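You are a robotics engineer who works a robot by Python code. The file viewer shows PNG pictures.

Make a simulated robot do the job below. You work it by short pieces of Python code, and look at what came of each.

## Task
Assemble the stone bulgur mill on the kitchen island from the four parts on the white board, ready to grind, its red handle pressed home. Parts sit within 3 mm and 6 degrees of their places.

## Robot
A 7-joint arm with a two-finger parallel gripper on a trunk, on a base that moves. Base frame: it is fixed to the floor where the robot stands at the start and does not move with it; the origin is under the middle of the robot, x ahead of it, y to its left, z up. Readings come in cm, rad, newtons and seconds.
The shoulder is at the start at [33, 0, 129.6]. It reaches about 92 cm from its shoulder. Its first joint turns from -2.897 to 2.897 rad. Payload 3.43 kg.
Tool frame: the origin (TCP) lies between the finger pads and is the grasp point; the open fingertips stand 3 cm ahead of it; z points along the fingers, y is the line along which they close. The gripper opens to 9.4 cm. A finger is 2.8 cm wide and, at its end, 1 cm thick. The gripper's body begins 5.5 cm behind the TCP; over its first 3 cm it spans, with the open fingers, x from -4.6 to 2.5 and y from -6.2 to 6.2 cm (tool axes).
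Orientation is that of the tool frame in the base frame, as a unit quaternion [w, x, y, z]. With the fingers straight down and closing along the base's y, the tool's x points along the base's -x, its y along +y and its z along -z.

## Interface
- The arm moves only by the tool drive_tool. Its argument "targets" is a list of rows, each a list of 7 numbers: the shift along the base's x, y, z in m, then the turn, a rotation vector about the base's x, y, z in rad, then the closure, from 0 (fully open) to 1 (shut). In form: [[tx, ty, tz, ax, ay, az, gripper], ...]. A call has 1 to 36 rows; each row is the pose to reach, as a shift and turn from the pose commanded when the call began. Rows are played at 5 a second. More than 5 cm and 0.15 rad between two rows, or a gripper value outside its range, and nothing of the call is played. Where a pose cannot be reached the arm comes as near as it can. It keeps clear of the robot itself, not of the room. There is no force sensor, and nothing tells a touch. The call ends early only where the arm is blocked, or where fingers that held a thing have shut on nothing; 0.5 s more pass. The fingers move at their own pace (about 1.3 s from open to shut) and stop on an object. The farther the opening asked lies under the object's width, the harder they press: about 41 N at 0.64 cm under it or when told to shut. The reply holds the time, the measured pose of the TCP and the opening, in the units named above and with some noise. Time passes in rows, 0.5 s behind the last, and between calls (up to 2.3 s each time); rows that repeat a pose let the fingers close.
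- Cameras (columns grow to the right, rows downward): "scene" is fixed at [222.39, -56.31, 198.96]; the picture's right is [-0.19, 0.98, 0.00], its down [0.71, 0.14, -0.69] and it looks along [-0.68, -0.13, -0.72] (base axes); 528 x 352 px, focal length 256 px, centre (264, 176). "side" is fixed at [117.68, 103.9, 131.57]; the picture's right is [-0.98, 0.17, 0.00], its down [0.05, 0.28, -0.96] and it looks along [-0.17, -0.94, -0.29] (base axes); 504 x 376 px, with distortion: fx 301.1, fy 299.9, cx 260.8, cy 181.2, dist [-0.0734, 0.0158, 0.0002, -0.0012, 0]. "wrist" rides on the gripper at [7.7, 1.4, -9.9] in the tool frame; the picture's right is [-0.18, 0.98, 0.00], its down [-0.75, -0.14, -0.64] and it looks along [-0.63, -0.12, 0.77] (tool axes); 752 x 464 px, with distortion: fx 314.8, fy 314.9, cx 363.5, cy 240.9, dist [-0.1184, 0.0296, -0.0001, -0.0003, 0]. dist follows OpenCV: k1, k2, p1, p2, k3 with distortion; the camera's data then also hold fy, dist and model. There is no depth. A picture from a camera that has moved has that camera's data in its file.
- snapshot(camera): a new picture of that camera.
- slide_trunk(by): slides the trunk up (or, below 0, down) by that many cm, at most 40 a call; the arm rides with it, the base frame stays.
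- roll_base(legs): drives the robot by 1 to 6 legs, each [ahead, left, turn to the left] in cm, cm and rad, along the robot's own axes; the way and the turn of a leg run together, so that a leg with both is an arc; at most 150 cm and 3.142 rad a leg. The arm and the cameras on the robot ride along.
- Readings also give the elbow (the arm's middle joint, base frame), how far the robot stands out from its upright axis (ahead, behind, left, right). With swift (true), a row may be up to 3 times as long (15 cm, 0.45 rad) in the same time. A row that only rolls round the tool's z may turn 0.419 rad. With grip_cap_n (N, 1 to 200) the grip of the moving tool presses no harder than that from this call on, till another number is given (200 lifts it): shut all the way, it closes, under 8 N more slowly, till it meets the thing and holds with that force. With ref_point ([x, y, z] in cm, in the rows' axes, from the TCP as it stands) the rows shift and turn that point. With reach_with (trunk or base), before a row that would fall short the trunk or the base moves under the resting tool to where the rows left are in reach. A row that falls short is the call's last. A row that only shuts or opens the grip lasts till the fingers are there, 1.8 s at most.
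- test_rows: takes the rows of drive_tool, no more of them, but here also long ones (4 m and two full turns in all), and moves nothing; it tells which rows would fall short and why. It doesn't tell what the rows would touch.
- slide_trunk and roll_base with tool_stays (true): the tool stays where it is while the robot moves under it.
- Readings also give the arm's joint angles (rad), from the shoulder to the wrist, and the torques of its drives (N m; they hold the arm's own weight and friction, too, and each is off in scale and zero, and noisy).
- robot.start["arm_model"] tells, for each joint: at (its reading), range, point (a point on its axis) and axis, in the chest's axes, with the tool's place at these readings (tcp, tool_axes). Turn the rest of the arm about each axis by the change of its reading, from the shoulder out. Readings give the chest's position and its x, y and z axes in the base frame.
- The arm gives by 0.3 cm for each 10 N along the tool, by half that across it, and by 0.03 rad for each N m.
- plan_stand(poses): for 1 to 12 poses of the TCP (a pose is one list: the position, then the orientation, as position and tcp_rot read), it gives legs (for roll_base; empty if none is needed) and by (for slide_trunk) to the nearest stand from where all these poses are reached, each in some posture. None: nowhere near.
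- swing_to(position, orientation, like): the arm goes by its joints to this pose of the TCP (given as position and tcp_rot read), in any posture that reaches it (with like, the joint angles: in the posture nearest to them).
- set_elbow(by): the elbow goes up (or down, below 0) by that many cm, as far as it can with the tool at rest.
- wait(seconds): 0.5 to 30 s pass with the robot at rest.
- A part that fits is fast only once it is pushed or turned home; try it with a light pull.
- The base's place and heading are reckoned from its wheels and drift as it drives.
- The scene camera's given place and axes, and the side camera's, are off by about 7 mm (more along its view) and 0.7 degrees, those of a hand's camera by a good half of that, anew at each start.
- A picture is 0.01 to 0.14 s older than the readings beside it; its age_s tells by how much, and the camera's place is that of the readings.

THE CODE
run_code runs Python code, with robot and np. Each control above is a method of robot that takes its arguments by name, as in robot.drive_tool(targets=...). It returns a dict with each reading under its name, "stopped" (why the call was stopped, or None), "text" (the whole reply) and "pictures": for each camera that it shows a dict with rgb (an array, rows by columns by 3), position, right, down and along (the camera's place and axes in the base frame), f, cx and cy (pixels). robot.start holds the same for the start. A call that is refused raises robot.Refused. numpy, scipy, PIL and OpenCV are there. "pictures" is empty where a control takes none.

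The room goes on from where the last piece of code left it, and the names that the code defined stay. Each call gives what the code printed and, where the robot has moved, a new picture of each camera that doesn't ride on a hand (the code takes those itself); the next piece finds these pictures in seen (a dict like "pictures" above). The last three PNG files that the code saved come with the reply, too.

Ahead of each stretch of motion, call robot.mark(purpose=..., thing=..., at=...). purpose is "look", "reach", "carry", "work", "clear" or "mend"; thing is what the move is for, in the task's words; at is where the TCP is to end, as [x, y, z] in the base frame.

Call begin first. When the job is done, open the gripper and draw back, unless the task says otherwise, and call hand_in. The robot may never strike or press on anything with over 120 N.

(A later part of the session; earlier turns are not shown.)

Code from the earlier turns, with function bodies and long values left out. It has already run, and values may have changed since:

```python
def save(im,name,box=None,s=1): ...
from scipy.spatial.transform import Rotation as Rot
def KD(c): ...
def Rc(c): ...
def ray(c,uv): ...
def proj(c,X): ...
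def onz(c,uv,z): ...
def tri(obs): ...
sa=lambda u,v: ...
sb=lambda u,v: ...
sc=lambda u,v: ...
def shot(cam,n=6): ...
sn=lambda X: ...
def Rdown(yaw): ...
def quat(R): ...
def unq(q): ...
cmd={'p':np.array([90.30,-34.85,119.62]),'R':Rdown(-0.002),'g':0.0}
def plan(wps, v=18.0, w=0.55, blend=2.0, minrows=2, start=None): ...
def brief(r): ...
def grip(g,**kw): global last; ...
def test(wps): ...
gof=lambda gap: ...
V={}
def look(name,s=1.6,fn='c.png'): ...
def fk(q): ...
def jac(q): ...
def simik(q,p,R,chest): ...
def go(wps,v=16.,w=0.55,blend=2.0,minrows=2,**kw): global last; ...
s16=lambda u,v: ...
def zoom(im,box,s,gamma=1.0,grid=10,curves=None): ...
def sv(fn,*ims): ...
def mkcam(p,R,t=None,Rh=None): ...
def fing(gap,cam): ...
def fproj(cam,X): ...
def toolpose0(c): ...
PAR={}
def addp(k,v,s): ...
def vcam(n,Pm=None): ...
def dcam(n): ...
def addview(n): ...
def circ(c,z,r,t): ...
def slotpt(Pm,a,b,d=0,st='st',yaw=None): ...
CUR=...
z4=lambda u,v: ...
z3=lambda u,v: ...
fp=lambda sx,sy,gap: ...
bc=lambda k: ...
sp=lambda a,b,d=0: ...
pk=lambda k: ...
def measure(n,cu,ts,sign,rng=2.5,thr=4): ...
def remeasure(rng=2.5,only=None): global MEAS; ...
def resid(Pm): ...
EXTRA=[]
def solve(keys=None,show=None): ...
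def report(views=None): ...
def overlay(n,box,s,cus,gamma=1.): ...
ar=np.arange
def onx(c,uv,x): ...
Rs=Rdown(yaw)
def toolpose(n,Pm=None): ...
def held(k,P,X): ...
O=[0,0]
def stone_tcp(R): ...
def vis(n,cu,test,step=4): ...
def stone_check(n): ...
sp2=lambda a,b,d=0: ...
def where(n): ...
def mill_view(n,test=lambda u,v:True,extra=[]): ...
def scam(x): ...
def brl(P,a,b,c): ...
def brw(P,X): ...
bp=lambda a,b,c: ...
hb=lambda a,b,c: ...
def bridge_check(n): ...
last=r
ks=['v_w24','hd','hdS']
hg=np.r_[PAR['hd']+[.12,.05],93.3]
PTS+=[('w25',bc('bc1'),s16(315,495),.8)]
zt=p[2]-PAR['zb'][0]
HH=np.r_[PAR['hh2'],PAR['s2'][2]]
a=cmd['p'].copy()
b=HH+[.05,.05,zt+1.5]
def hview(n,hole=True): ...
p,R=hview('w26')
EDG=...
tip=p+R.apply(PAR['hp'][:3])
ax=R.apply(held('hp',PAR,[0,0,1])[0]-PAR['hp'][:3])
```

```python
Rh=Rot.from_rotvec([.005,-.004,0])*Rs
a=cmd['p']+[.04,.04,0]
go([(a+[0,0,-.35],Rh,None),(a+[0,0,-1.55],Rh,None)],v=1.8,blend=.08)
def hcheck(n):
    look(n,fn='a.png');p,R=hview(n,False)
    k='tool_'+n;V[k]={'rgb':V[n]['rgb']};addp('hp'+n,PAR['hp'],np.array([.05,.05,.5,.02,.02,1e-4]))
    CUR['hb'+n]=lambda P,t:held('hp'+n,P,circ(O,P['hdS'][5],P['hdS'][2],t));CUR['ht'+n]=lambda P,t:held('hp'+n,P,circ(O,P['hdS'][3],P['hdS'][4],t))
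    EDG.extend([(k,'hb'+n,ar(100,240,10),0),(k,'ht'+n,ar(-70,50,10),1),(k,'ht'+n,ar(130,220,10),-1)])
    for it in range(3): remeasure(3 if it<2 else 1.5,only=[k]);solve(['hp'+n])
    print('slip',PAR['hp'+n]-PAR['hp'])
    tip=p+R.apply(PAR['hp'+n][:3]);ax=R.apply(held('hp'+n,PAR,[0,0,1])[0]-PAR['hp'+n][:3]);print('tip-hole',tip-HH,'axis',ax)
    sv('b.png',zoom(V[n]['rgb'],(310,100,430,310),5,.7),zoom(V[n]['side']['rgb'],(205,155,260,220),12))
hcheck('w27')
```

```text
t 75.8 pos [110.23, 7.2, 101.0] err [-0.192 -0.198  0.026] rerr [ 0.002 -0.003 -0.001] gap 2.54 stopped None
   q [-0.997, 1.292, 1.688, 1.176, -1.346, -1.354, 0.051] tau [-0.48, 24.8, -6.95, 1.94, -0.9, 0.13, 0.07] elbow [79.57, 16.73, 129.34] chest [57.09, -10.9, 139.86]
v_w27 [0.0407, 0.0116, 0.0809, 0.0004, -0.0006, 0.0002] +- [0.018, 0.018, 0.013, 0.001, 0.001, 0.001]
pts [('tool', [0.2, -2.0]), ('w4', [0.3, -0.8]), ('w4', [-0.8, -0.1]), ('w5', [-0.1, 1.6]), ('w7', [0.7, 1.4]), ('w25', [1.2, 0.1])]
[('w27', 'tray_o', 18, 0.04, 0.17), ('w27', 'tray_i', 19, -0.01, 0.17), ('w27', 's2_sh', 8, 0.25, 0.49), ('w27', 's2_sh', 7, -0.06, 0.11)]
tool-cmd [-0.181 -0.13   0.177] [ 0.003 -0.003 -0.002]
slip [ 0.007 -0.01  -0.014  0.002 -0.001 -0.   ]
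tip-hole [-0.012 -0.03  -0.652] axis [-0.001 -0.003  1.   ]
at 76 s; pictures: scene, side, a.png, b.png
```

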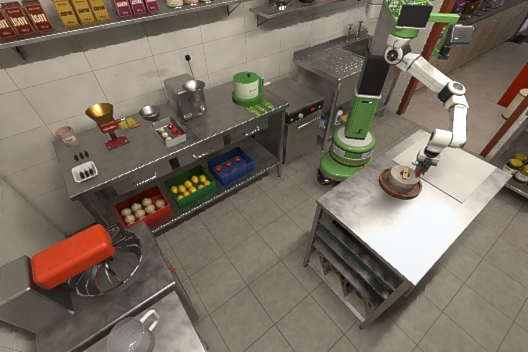

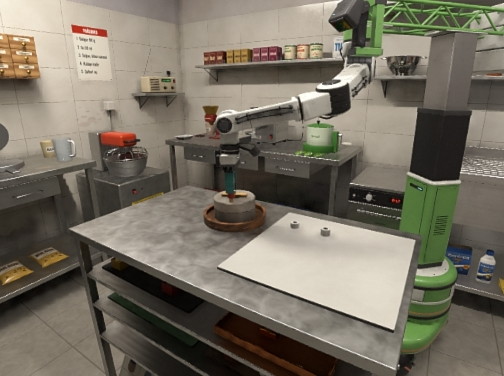

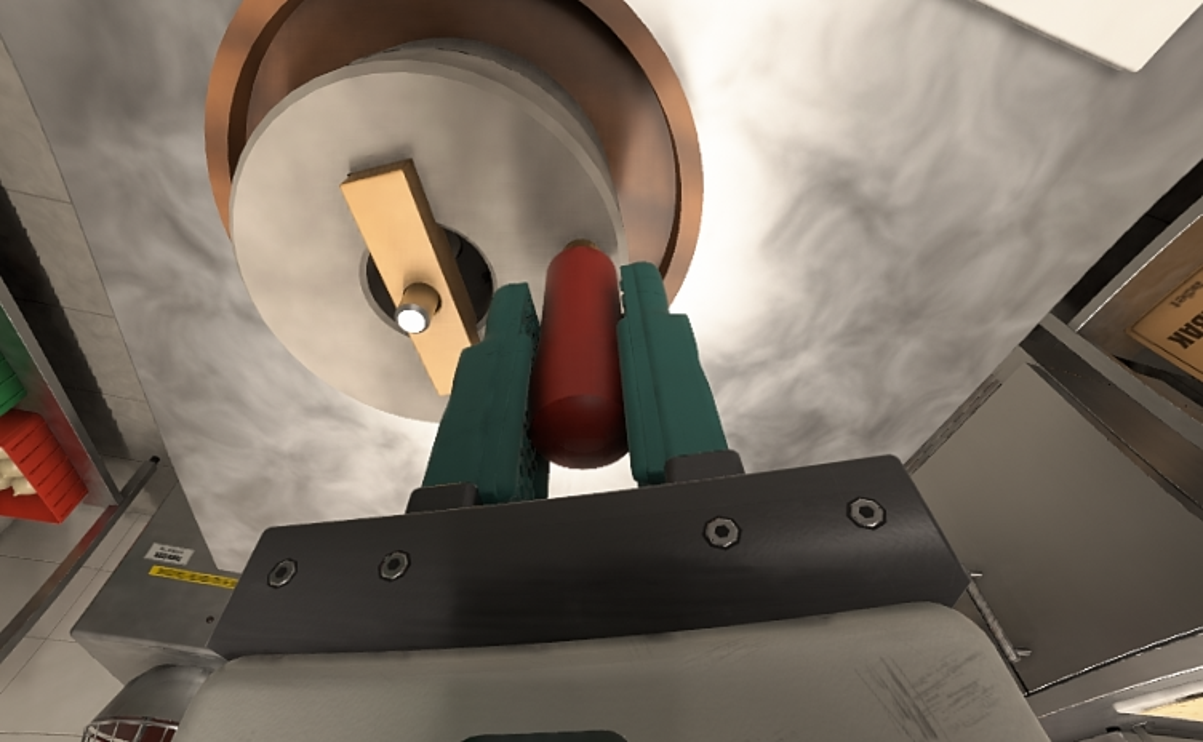

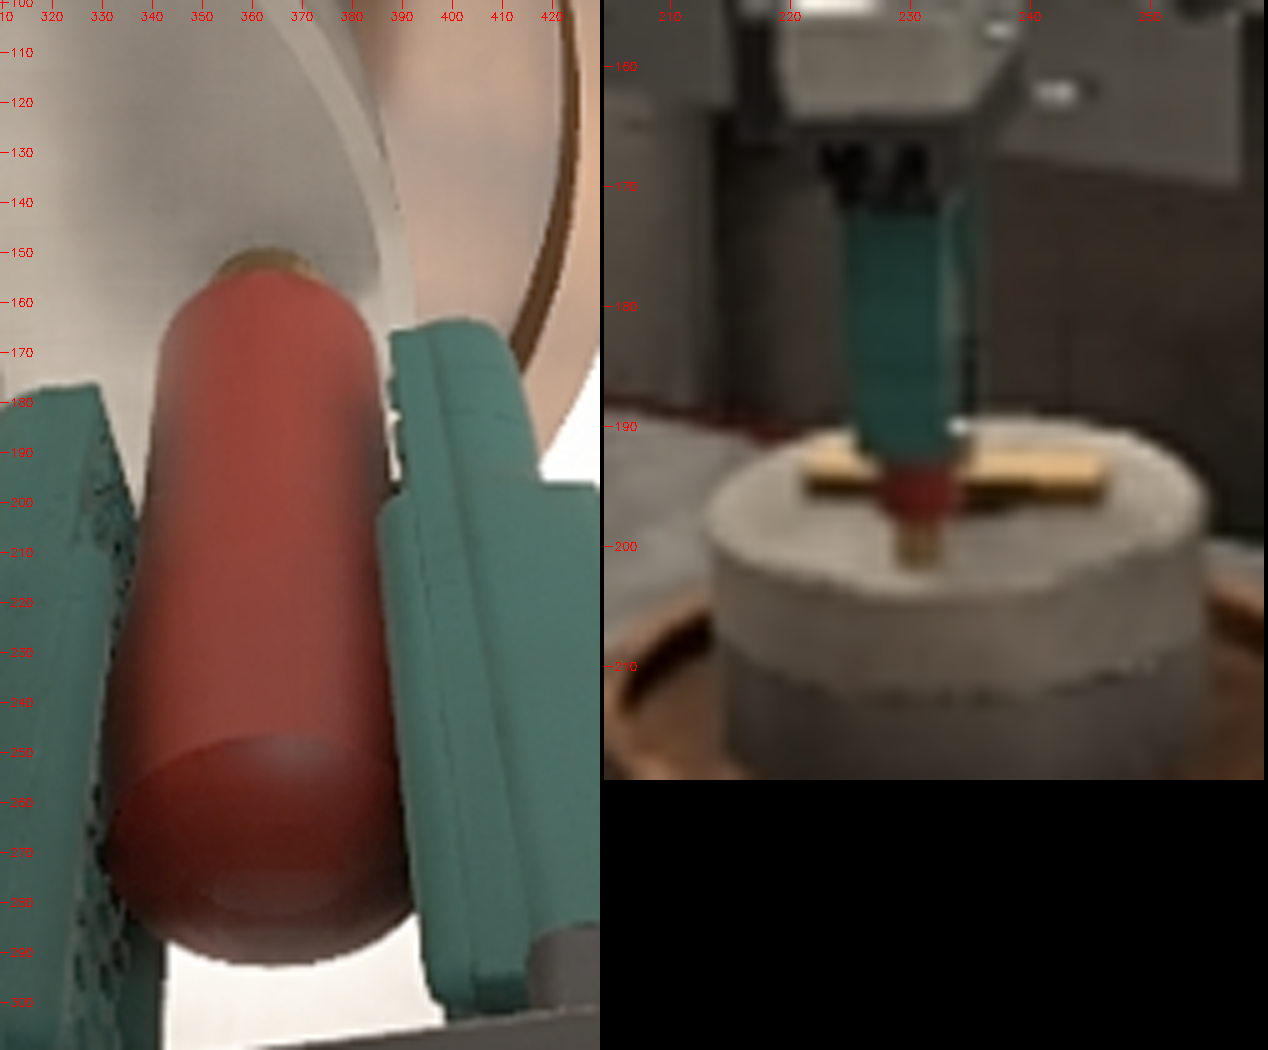

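```python
tau0=np.array(last['joint torques'])
def force():
    J=jac(last['joint angles']);d=np.array(last['joint torques'])-tau0
    F=np.linalg.lstsq(J[:3,:4].T,-d[:4],rcond=None)[0];print('force on tool',F)
robot.mark(purpose='work',thing='red handle',at=(HH+[0,0,zt-2.2]).tolist())
go([(cmd['p']+[0,0,-2.6],Rh,None)],v=2.0)
force();hcheck('w28')
```

```text
t 77.9 pos [110.23, 7.36, 99.49] err [-0.192 -0.038  1.116] rerr [-0.002 -0.004 -0.003] gap 2.54 stopped None
   q [-0.988, 1.278, 1.709, 1.145, -1.351, -1.321, 0.066] tau [-0.81, 16.06, -0.39, -0.4, 1.37, 1.26, 0.02] elbow [79.85, 16.12, 128.67] chest [56.98, -10.96, 139.99]
force on tool [-2.836 -1.554 22.094]
v_w28 [0.0152, -0.0315, 0.0703, 0.0007, -0.0, 0.0001] +- [0.017, 0.016, 0.013, 0.001, 0.001, 0.001]
pts [('tool', [0.2, -2.0]), ('w4', [0.3, -0.8]), ('w4', [-0.8, -0.1]), ('w5', [-0.1, 1.6]), ('w7', [0.7, 1.4]), ('w25', [1.2, 0.1])]
[('w28', 'tray_o', 17, 0.04, 0.22), ('w28', 'tray_i', 17, 0.0, 0.16), ('w28', 's2_sh', 8, 0.34, 0.48), ('w28', 's2_sh', 7, -0.23, 0.13)]
tool-cmd [-0.17  -0.087  1.238] [-0.001 -0.005 -0.003]
slip [ 0.068 -0.032 -0.013  0.003  0.008 -0.   ]
tip-hole [-0.051 -0.023 -2.192] axis [ 0.006 -0.     1.   ]
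at 78 s; pictures: scene, side, a.png, b.png
```

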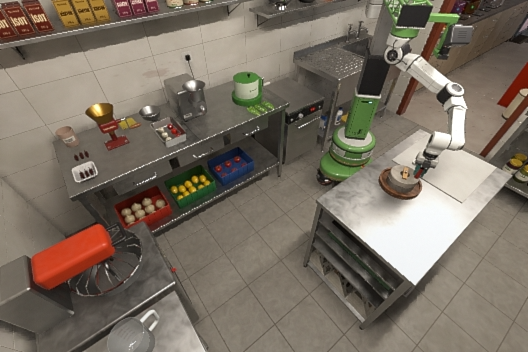

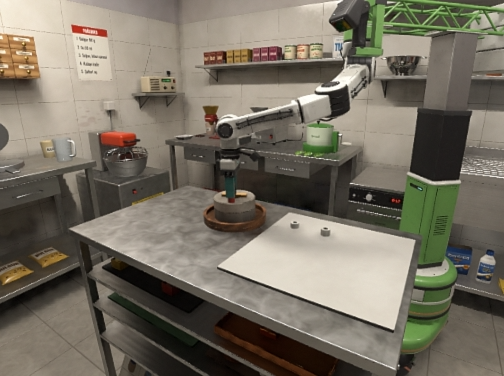

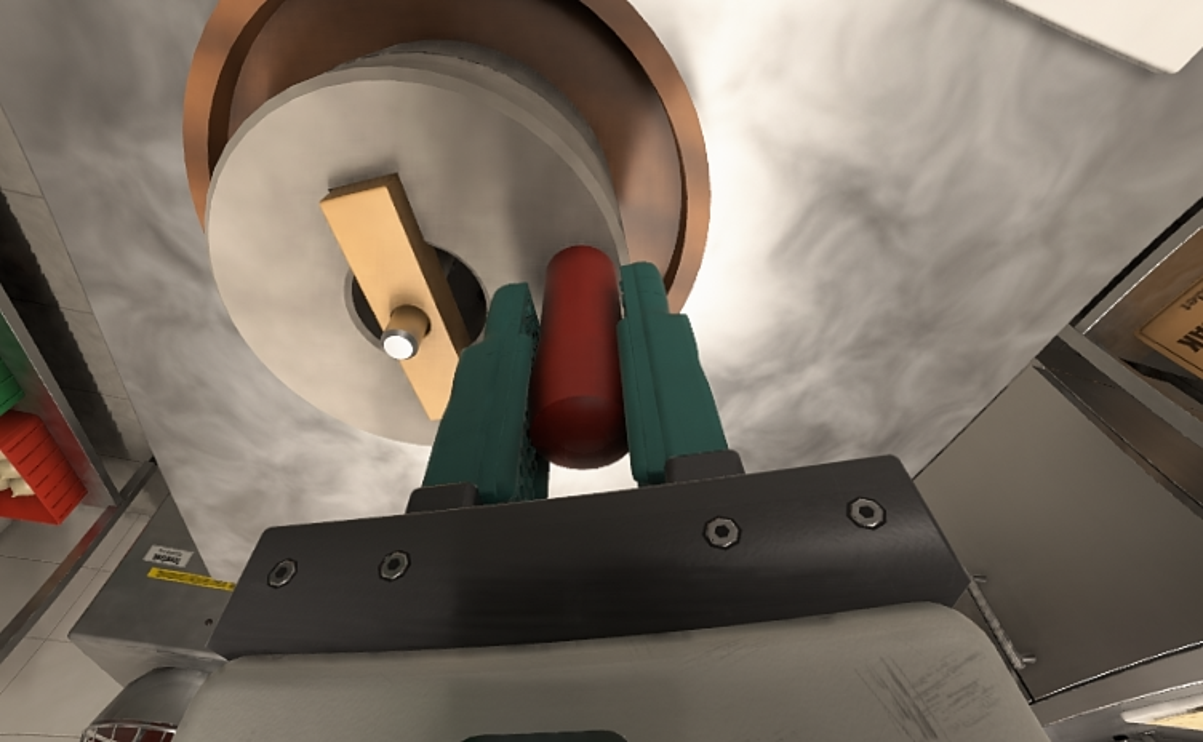

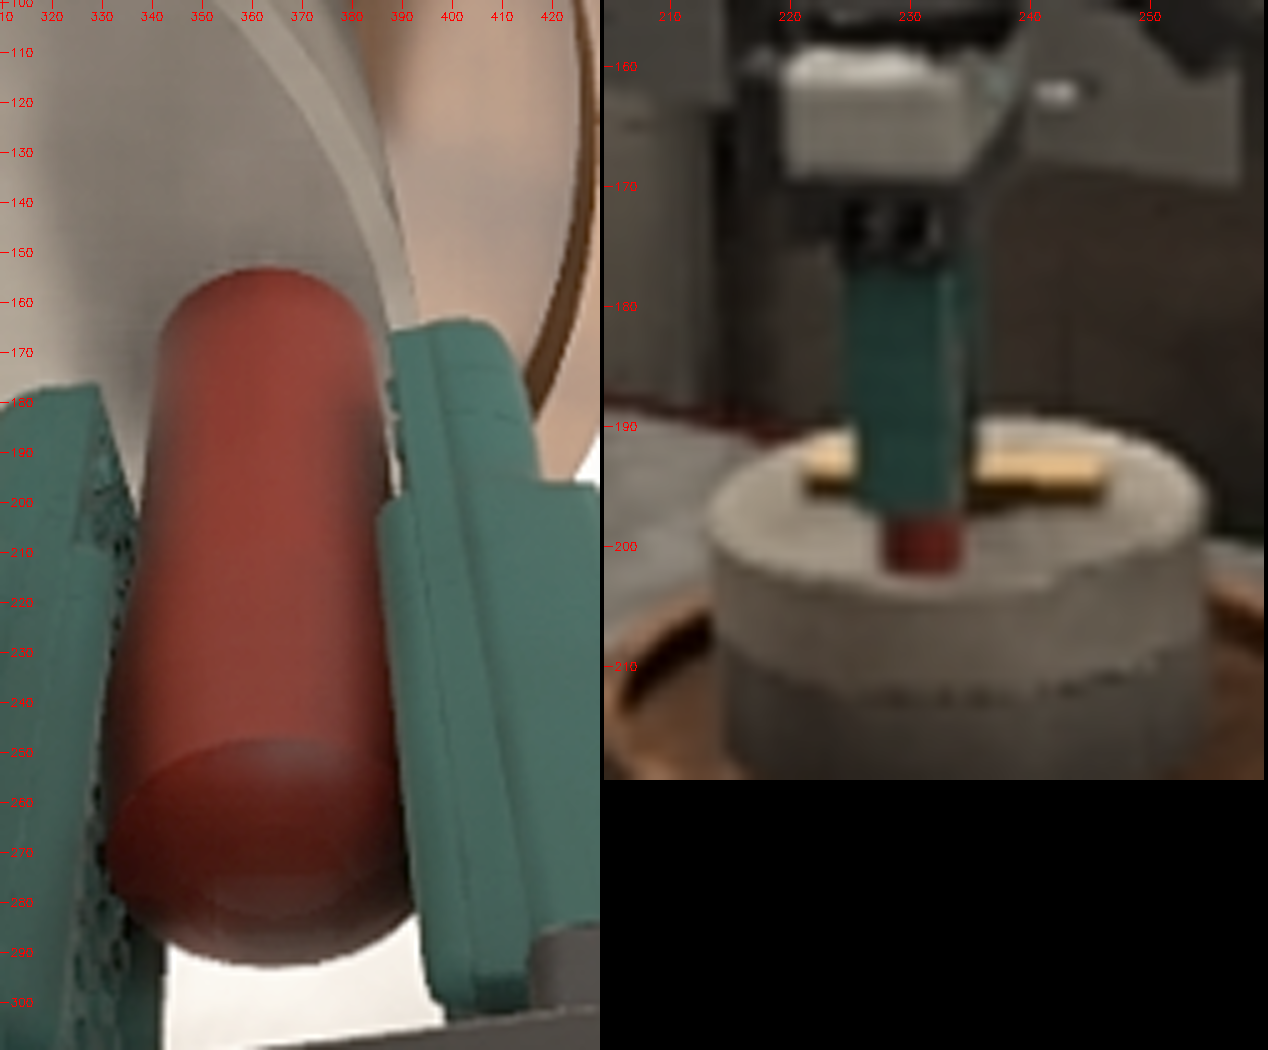

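```python
zseat=toolpose('w28')[0][2]
go([(cmd['p']+[0,0,-.65],Rh,None)],v=2.0);force()
look('w29');p,R=hview('w29',False);print('moved',p[2]-zseat)
if not last['stopped']:
    go([(np.r_[cmd['p'][:2],p[2]+.2],Rh,None)],v=2.2);force()
    hcheck('w30')
```

```text
t 79.0 pos [110.43, 7.32, 99.03] err [ 0.008 -0.078  1.306] rerr [-0.005 -0.008 -0.001] gap 2.54 stopped None
   q [-0.984, 1.269, 1.709, 1.134, -1.344, -1.312, 0.072] tau [-0.53, 14.06, 2.06, -1.32, 1.43, 0.87, 0.07] elbow [79.52, 16.19, 128.23] chest [56.99, -10.96, 139.97]
force on tool [-4.598 -2.332 29.039]
v_w29 [-0.0054, 0.0324, 0.0055, 0.0018, 0.0, -0.0001] +- [0.016, 0.016, 0.013, 0.001, 0.001, 0.001]
pts [('tool', [0.2, -2.0]), ('w4', [0.3, -0.8]), ('w4', [-0.8, -0.1]), ('w5', [-0.1, 1.6]), ('w7', [0.7, 1.4]), ('w25', [1.2, 0.1])]
[('w29', 'tray_o', 16, 0.07, 0.26), ('w29', 'tray_i', 17, -0.02, 0.19), ('w29', 's2_sh', 8, 0.33, 0.43), ('w29', 's2_sh', 8, -0.29, 0.23)]
tool-cmd [-0.069 -0.111  1.367] [-0.003 -0.009 -0.002]
moved -0.5211109748533858
t 81.4 pos [110.31, 7.33, 99.46] err [-0.112 -0.068  0.17 ] rerr [-0.004 -0.002 -0.003] gap 2.56 stopped None
   q [-0.988, 1.274, 1.702, 1.143, -1.346, -1.328, 0.07] tau [-1.54, 24.98, -6.28, 1.04, -0.34, -0.08, -0.01] elbow [79.47, 16.43, 128.55] chest [57.11, -10.92, 139.82]
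force on tool [-0.089 -2.134  1.424]
v_w30 [0.0142, 0.0174, -0.0058, 0.0015, -0.0, 0.0001] +- [0.017, 0.016, 0.013, 0.001, 0.001, 0.001]
pts [('tool', [0.2, -2.0]), ('w4', [0.3, -0.8]), ('w4', [-0.8, -0.1]), ('w5', [-0.1, 1.6]), ('w7', [0.7, 1.4]), ('w25', [1.2, 0.1])]
[('w30', 'tray_o', 16, 0.03, 0.19), ('w30', 'tray_i', 17, -0.02, 0.21), ('w30', 's2_sh', 9, 0.38, 0.59), ('w30', 's2_sh', 7, -0.26, 0.19)]
tool-cmd [-0.068 -0.043  0.247] [-0.002 -0.002 -0.003]
slip [ 0.069 -0.016 -0.38  -0.01   0.005  0.   ]
tip-hole [ 0.029  0.029 -1.9  ] axis [ 0.003 -0.012  1.   ]
at 81 s; pictures: scene, side, c.png, a.png, b.png
```

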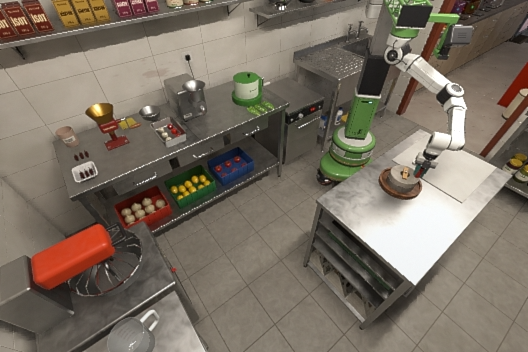

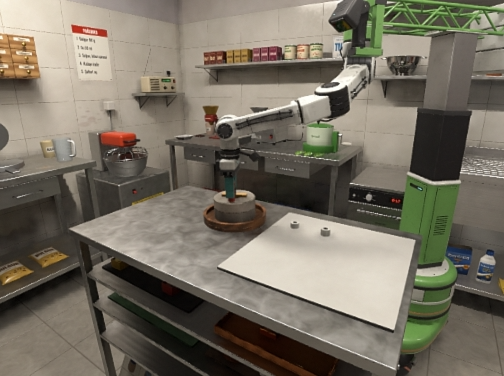

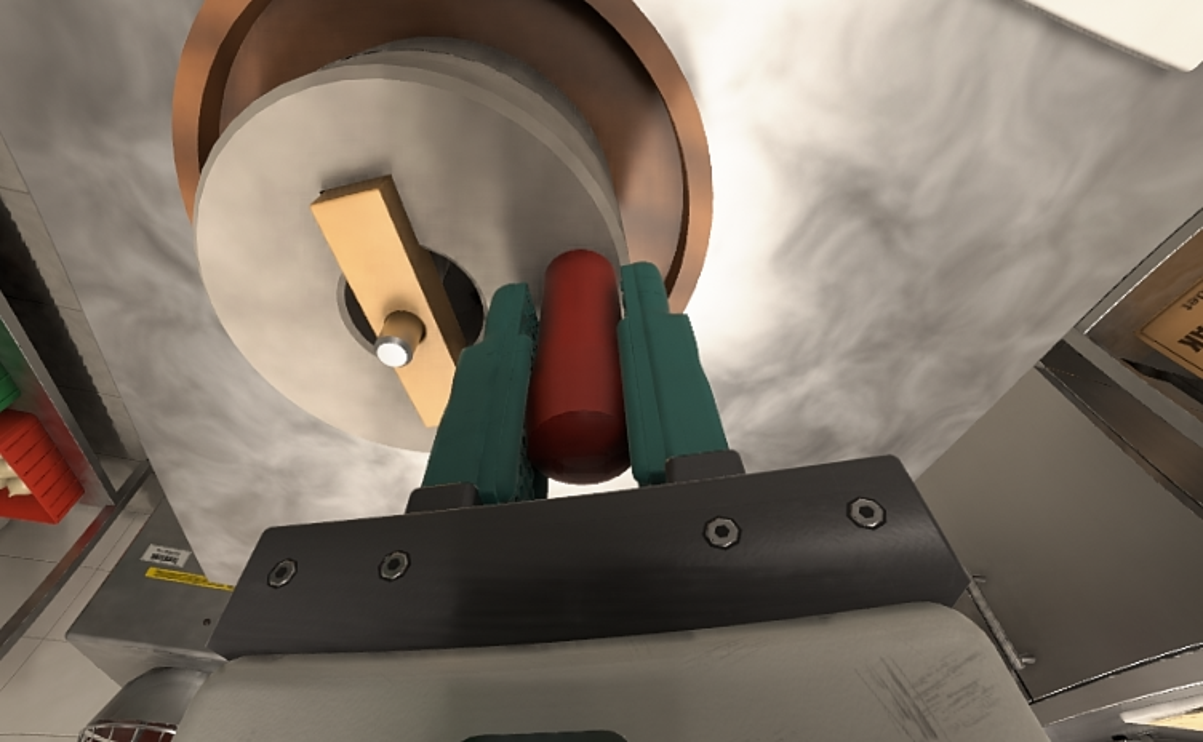

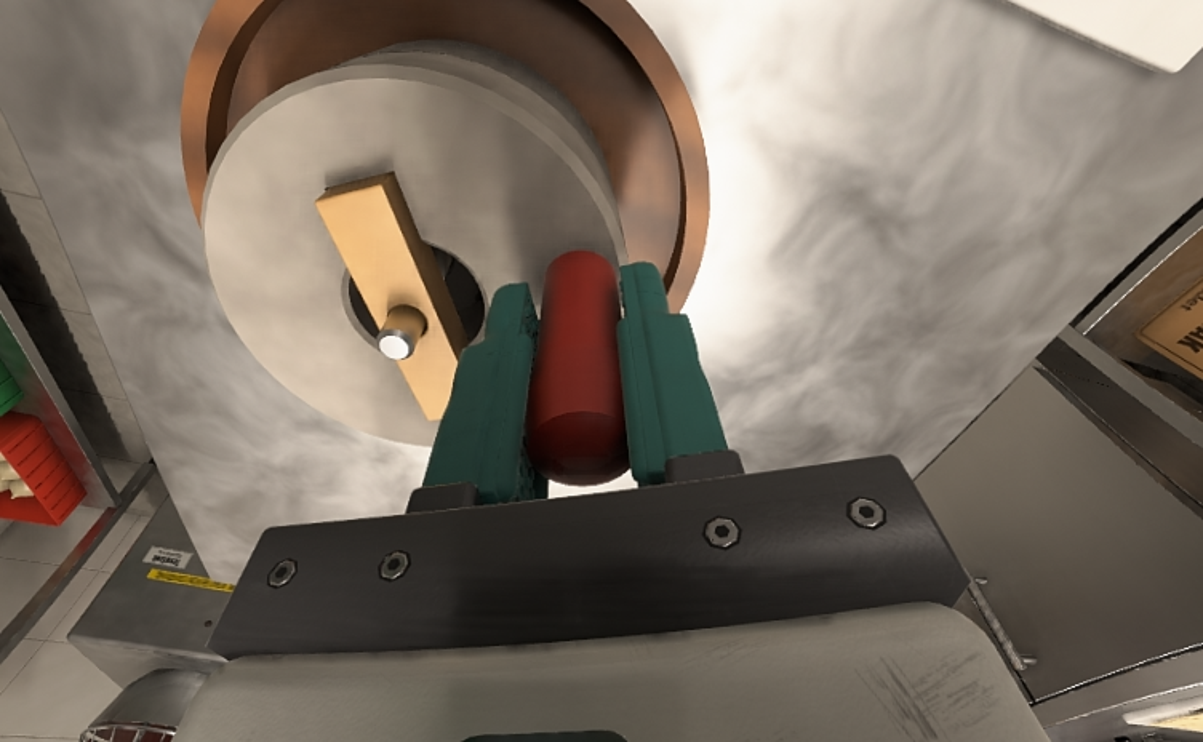

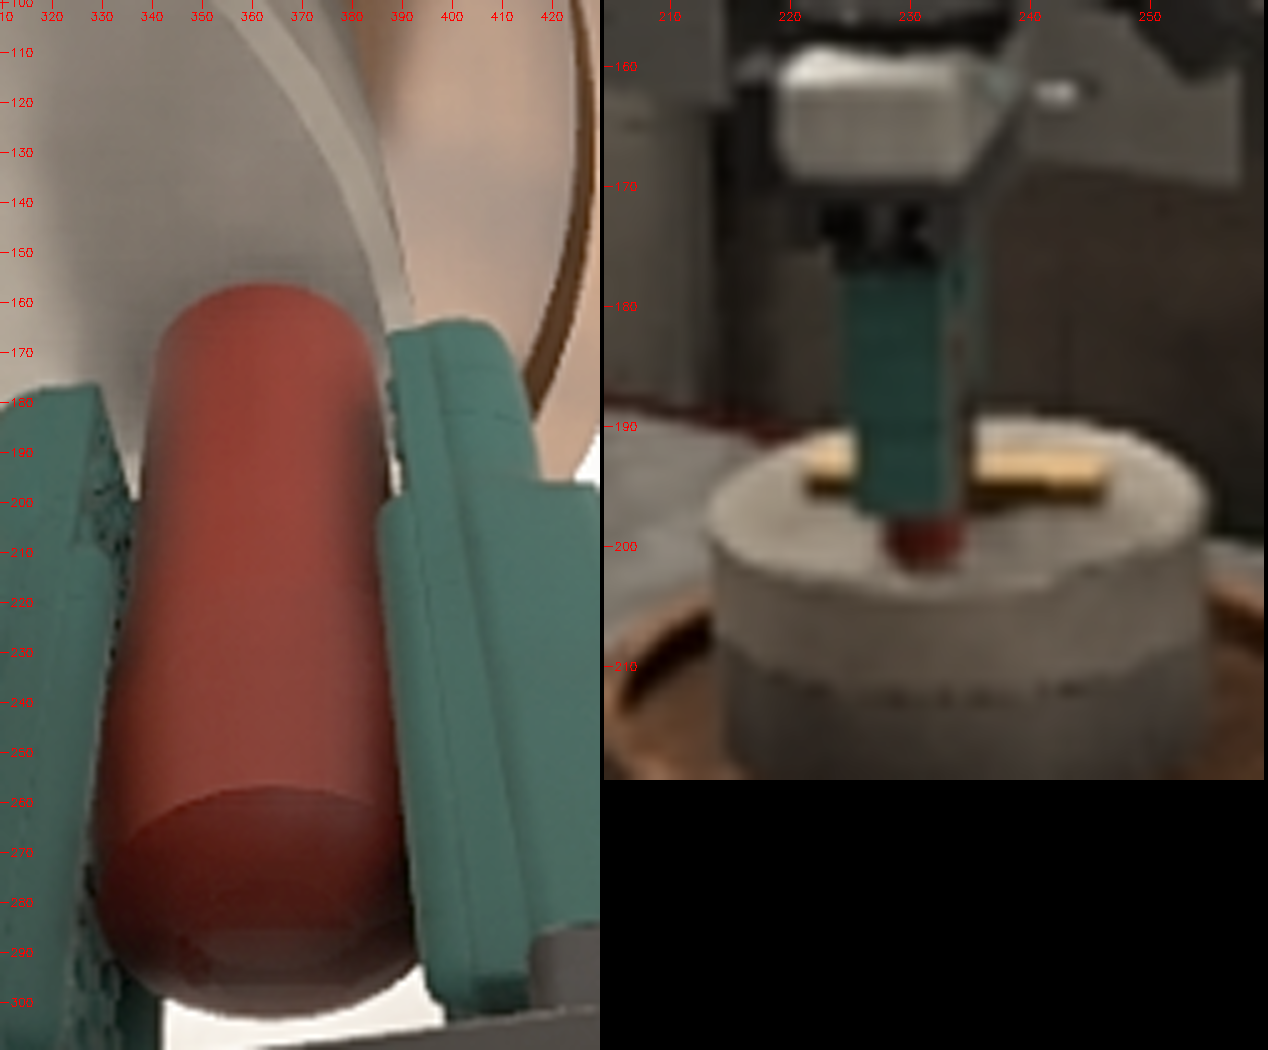

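```python
def hfit(n,init):
    p,R=toolpose(n);k='tool_'+n;V[k]={'rgb':V[n]['rgb']};a=V[n]['rgb'].astype(float)
    V[k]['gray']=a.mean(2)
    EDG[:]=[e for e in EDG if e[0]!=k]
    addp('hp'+n,init,np.array([.1,.1,.5,.02,.02,1e-4]))
    CUR['hb'+n]=lambda P,t:held('hp'+n,P,circ(O,P['hdS'][5],P['hdS'][2],t));CUR['ht'+n]=lambda P,t:held('hp'+n,P,circ(O,P['hdS'][3],P['hdS'][4],t))
    EDG.extend([(k,'hb'+n,ar(100,240,8),1),(k,'ht'+n,ar(-70,50,8),1),(k,'ht'+n,ar(130,220,8),0)])
    def con(P):
        h=p+R.apply(held('hp'+n,P,[0,0,1.2])[0]);return (h-HH)[:2]/.03
    EXTRA.append(con)
    for it in range(3): remeasure(3 if it<2 else 1.5,only=[k]);solve(['hp'+n])
    EXTRA.pop()
    tip=p+R.apply(PAR['hp'+n][:3]);ax=R.apply(held('hp'+n,PAR,[0,0,1])[0]-PAR['hp'+n][:3]);print(n,'z',round(p[2],3),'slip',PAR['hp'+n]-PAR['hp'],'tip-hole',tip-HH,'axis',ax)
i30=PAR['hpw30'].copy()
hfit('w27',PAR['hp']);hfit('w28',PAR['hp']);hfit('w29',i30);hfit('w30',i30)
sv('a.png',*[zoom(V[n]['side']['rgb'],(208,185,258,225),8) for n in('w28','w29','w30')])
sv('b.png',*[zoom(np.clip(128+3*(V[n]['side']['rgb'].astype(int)-V['w27']['side']['rgb']),0,255).astype(np.uint8),(208,185,258,225),8) for n in('w28','w29','w30')])
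sv('c.png',*[zoom(V[n]['rgb'],(325,135,400,185),5,.7) for n in('w28','w29','w30')])
q=shot('wrist');print(np.abs(q['rgb'].astype(int)-V['w30']['rgb']).max(),q['position'],V['w30']['position'])
```

```text
w27 z 101.151 slip [ 0.015 -0.005 -0.05   0.003 -0.006 -0.   ] tip-hole [-0.019 -0.023 -0.616] axis [-0.005 -0.001  1.   ]
w28 z 99.611 slip [ 0.069 -0.029 -0.053  0.004  0.002 -0.   ] tip-hole [-0.051 -0.019 -2.153] axis [0.001 0.002 1.   ]
w29 z 99.09 slip [ 0.192 -0.025 -0.593  0.004  0.005  0.   ] tip-hole [-0.045 -0.016 -2.135] axis [-0.     0.002  1.   ]
w30 z 99.537 slip [ 0.164 -0.04  -0.632  0.005  0.002  0.   ] tip-hole [-0.071  0.031 -1.648] axis [0.004 0.004 1.   ]
12 [103.27  10.79 109.51] [103.27  10.79 109.51]
at 81 s; pictures: a.png, b.png, c.png
```

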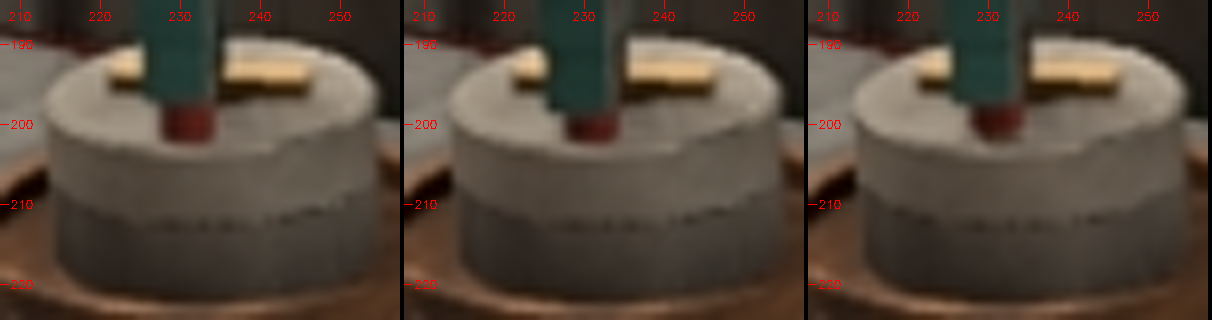

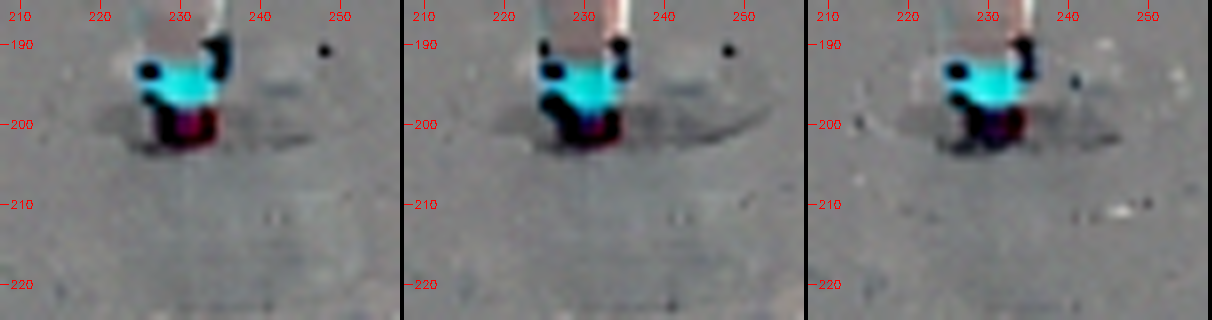

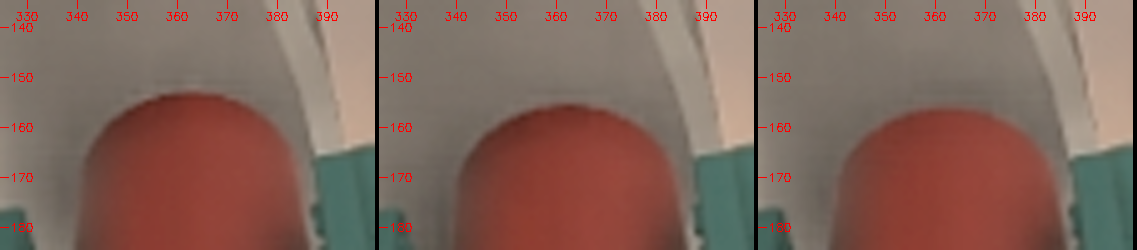

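```python
robot.mark(purpose='work',thing='red handle',at=(cmd['p']+[0,0,2.8]).tolist())
go([(cmd['p']+[0,0,2.8],Rh,None)],v=3.5);force()
look('w31',fn='a.png')
sv('b.png',zoom(V['w31']['rgb'],(310,100,430,310),5,.7),zoom(V['w31']['side']['rgb'],(205,155,260,220),12))
```

```text
t 83.6 pos [110.34, 7.51, 102.05] err [-0.082  0.112 -0.04 ] rerr [ 0.002 -0.003 -0.003] gap 2.56 stopped None
   q [-1.0, 1.318, 1.698, 1.187, -1.372, -1.356, 0.047] tau [-0.3, 24.63, -7.06, 2.08, -0.91, 0.04, 0.03] elbow [79.77, 17.06, 130.06] chest [57.12, -10.9, 139.85]
force on tool [-0.058  0.395  0.005]
at 84 s; pictures: scene, side, a.png, b.png
```

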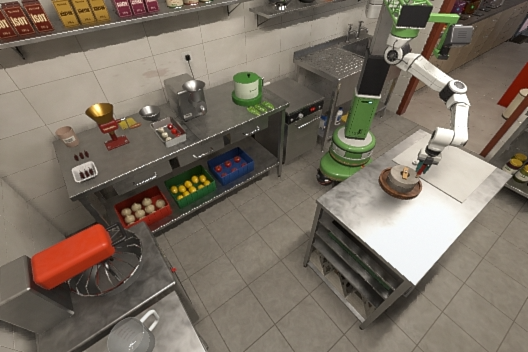

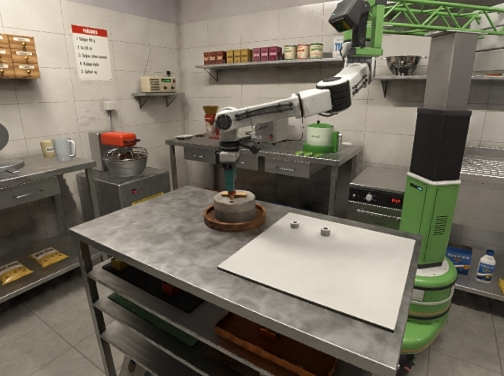

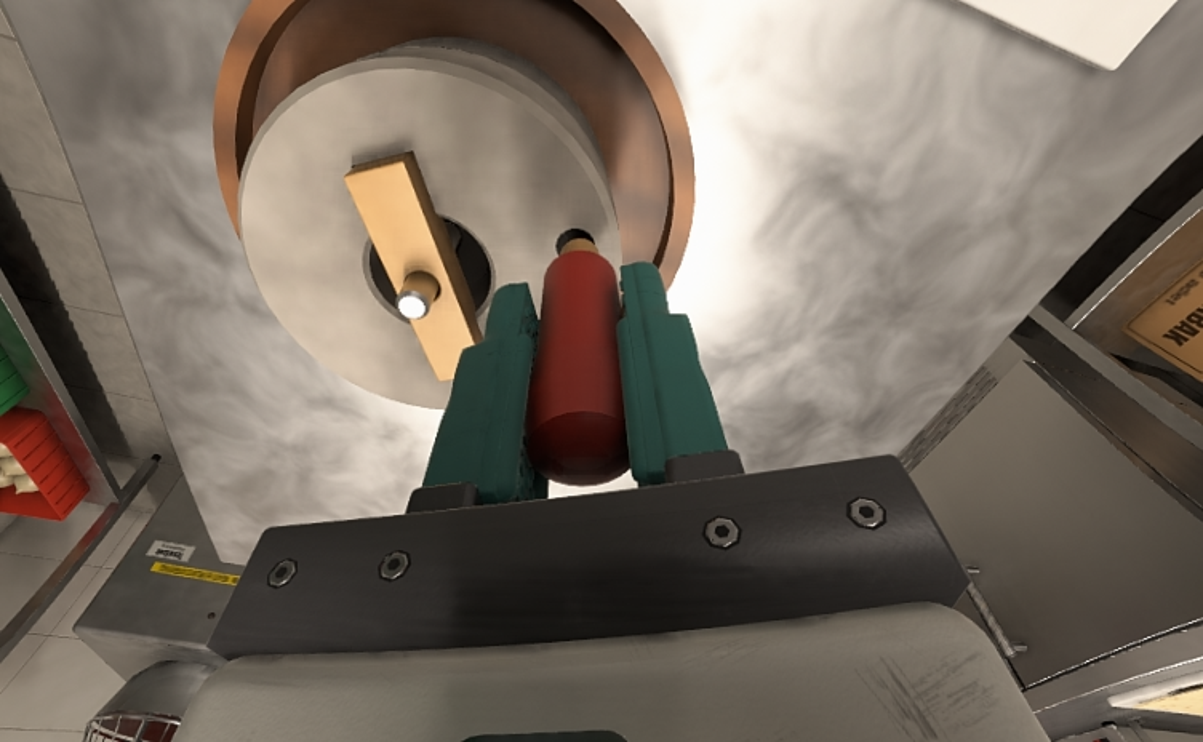

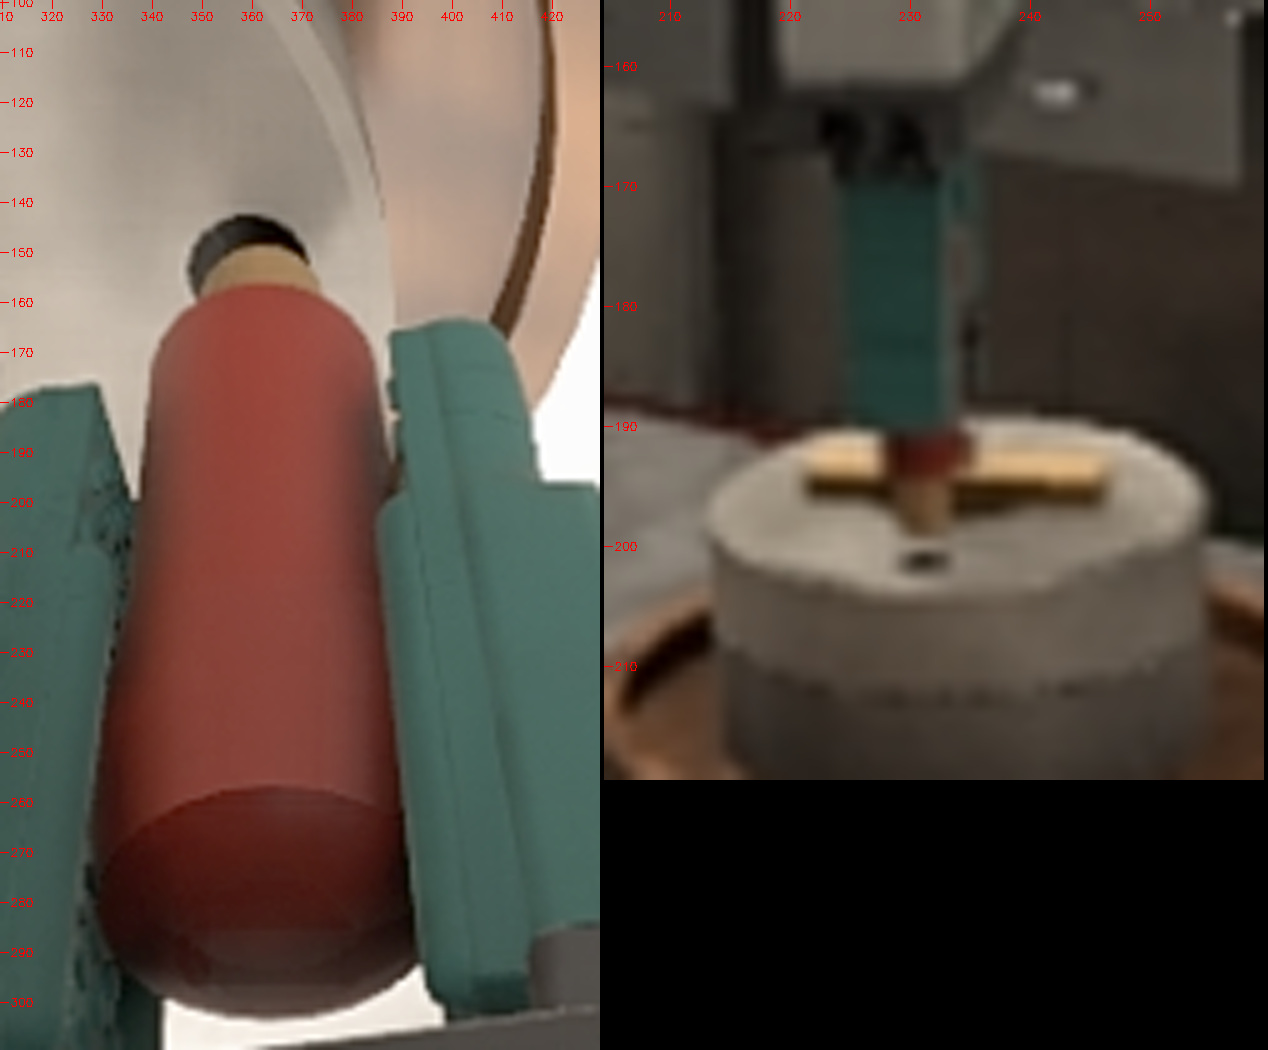

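```python
EDG_all=list(EDG);PTS_all=list(PTS);PAR_old={k:v.copy() for k,v in PAR.items()}
def stone_refit(n,hole=True):
    PTS[:]=[];addview(n)
    ok=lambda u,v:v>4 and (u<270 or v<160)
    sub=lambda cu,ts:[t for t,q in zip(ts,fproj(vcam(n),CUR[cu](PAR,ts))) if ok(*q)]
    EDG[:]=[(n,cu,sub(cu,ts),sg) for cu,ts,sg in [('tray_o',np.r_[ar(40,140,3),ar(205,280,3)],1),('tray_i',np.r_[ar(50,135,3),ar(205,260,3)],1),('s2_sh',ar(190,240,4),-1),('s2_sh',ar(275,335,4),0),('s2_sh',ar(85,105,4),0),('s2_top',ar(95,175,5),0),('s2_eye',ar(225,290,8),1),('s2_eye',ar(75,120,8),1)]+([('hh2',ar(110,255,10),1)] if hole else [])]
    ks=['v_'+n,'s2']+(['hh2'] if hole else [])
    for it in range(3): remeasure(3 if it<2 else 1.5);solve(ks,ks if it==2 else None)
    report([n]);print('stone off',PAR['s2'][:3]-PAR['mill']);return where(n)
stone_refit('w26');p,R=stone_refit('w31')
HH=np.r_[PAR['hh2'],PAR['s2'][2]]
V['tool31']={'rgb':V['w31']['rgb']};hp0=PAR['hp'].copy()
addp('hp',PAR['hpw30']+[0,0,.05,0,0,0],np.array([.2,.1,.04,.01,.01,1e-4]))
EDG+=[('tool31','hp_b',ar(100,240,10),1),('tool31','hp_t',ar(-70,50,10),1),('tool31','hp_t',ar(130,220,10),0),('tool31','hp_p',ar(130,240,10),-1)]
for it in range(3): remeasure(3 if it<2 else 1.5,only=['tool31']);solve(['hp'],['hp'] if it==2 else None)
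report(['tool31'])
tip=p+R.apply(PAR['hp'][:3]);ax=R.apply(held('hp',PAR,[0,0,1])[0]-PAR['hp'][:3]);print('tip-hole',tip-HH,'axis',ax)
sv('a.png',overlay('w31',(120,0,450,260),3,['tray_o','tray_i','s2_sh','hh2','s2_eye']),overlay('tool31',(325,130,400,310),5,['hp_b','hp_t','hp_p'],.7))
```

```text
v_w26 [0.0249, -0.0466, 0.089, -0.0004, -0.0004, 0.0002] +- [0.023, 0.019, 0.017, 0.001, 0.001, 0.001]
s2 [108.7791, 1.7012, 94.2557, -0.2721] +- [0.014, 0.014, 0.015, 0.05]
hh2 [110.3363, 7.2951] +- [0.019, 0.016]
pts []
[('w26', 'tray_o', 34, 0.01, 0.24), ('w26', 'tray_i', 32, -0.03, 0.18), ('w26', 's2_sh', 11, 0.07, 0.3), ('w26', 's2_sh', 10, 0.05, 0.19), ('w26', 's2_sh', 5, -0.04, 0.11), ('w26', 's2_top', 14, 0.02, 0.1), ('w26', 's2_eye', 9, -0.11, 0.08), ('w26', 's2_eye', 6, -0.04, 0.07), ('w26', 'hh2', 15, -0.02, 0.12)]
stone off [0.096 0.073 3.57 ]
tool-cmd [-0.141 -0.068  0.116] [-0.005  0.001 -0.001]
v_w31 [-0.0228, -0.0621, 0.0108, -0.0003, 0.0003, -0.0] +- [0.022, 0.018, 0.017, 0.001, 0.001, 0.001]
s2 [108.7412, 1.6898, 94.255, -0.2721] +- [0.014, 0.014, 0.015, 0.05]
hh2 [110.296, 7.2871] +- [0.019, 0.016]
pts []
[('w31', 'tray_o', 32, -0.05, 0.27), ('w31', 'tray_i', 31, -0.01, 0.15), ('w31', 's2_sh', 11, 0.16, 0.41), ('w31', 's2_sh', 10, 0.05, 0.13), ('w31', 's2_sh', 5, -0.05, 0.17), ('w31', 's2_top', 13, 0.01, 0.13), ('w31', 's2_eye', 8, -0.16, 0.08), ('w31', 's2_eye', 5, -0.01, 0.22), ('w31', 'hh2', 15, -0.01, 0.1)]
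stone off [0.059 0.062 3.569]
tool-cmd [-0.104  0.066  0.011] [ 0.002 -0.002 -0.002]
hp [0.1305, -0.0506, 6.9246, 0.0072, 0.0092, 0.0] +- [0.009, 0.01, 0.017, 0.002, 0.001, 0.0]
pts []
[('tool31', 'hp_b', 14, 0.08, 0.16), ('tool31', 'hp_t', 10, -0.09, 0.12), ('tool31', 'hp_t', 8, -0.07, 0.11), ('tool31', 'hp_p', 11, -0.1, 0.12)]
tip-hole [-0.074  0.212  0.921] axis [ 0.005 -0.002  1.   ]
at 84 s; pictures: a.png
```

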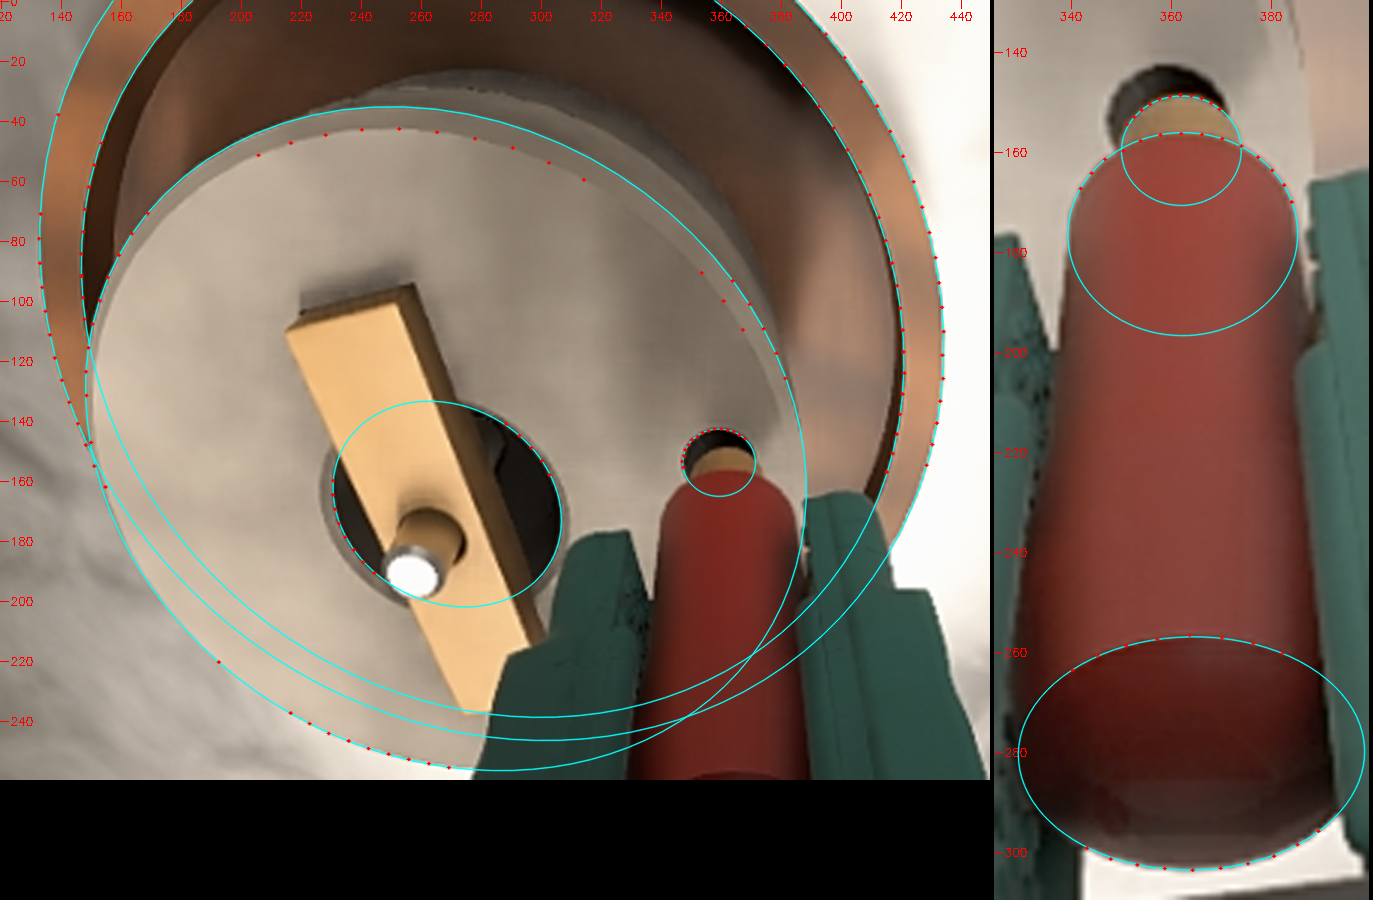

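```python
robot.mark(purpose='work',thing='red handle',at=[float(HH[0]),float(HH[1]),99.1])
a=cmd['p']+[.11,-.12,0]
go([(a+[0,0,-.4],Rh,None),(a+[0,0,-2.8],Rh,None)],v=2.0,blend=.08);force()
def hc(n):
    look(n,fn='a.png');EDG[:]=[];p,R=hview(n,False);hfit(n,hc.init);hc.init=PAR['hp'+n].copy()
    sv('b.png',zoom(V[n]['rgb'],(310,100,430,320),4,.7),zoom(V[n]['side']['rgb'],(205,155,260,220),12))
hc.init=PAR['hp'].copy()
hc('w32')
```

```text
t 85.7 pos [110.34, 7.3, 99.38] err [-0.192  0.022  0.09 ] rerr [ 0.    -0.003 -0.003] gap 2.56 stopped None
   q [-0.984, 1.274, 1.705, 1.141, -1.344, -1.326, 0.066] tau [0.14, 25.04, -6.61, 1.75, -0.73, 0.31, -0.08] elbow [79.77, 16.36, 128.69] chest [57.12, -10.91, 139.85]
force on tool [-2.051 -0.043  1.288]
v_w32 [0.0405, 0.0308, 0.0362, 0.0009, 0.0004, 0.0002] +- [0.018, 0.016, 0.013, 0.001, 0.001, 0.001]
pts []
[('w32', 'tray_o', 16, 0.06, 0.18), ('w32', 'tray_i', 17, 0.0, 0.19), ('w32', 's2_sh', 9, 0.28, 0.61), ('w32', 's2_sh', 7, -0.27, 0.2)]
tool-cmd [-0.184  0.035  0.207] [ 0.002 -0.001 -0.003]
w32 z 99.497 slip [-0.009 -0.021 -0.009  0.003 -0.002 -0.   ] tip-hole [-0.047  0.036 -1.674] axis [0.004 0.001 1.   ]
at 86 s; pictures: scene, side, a.png, b.png
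```

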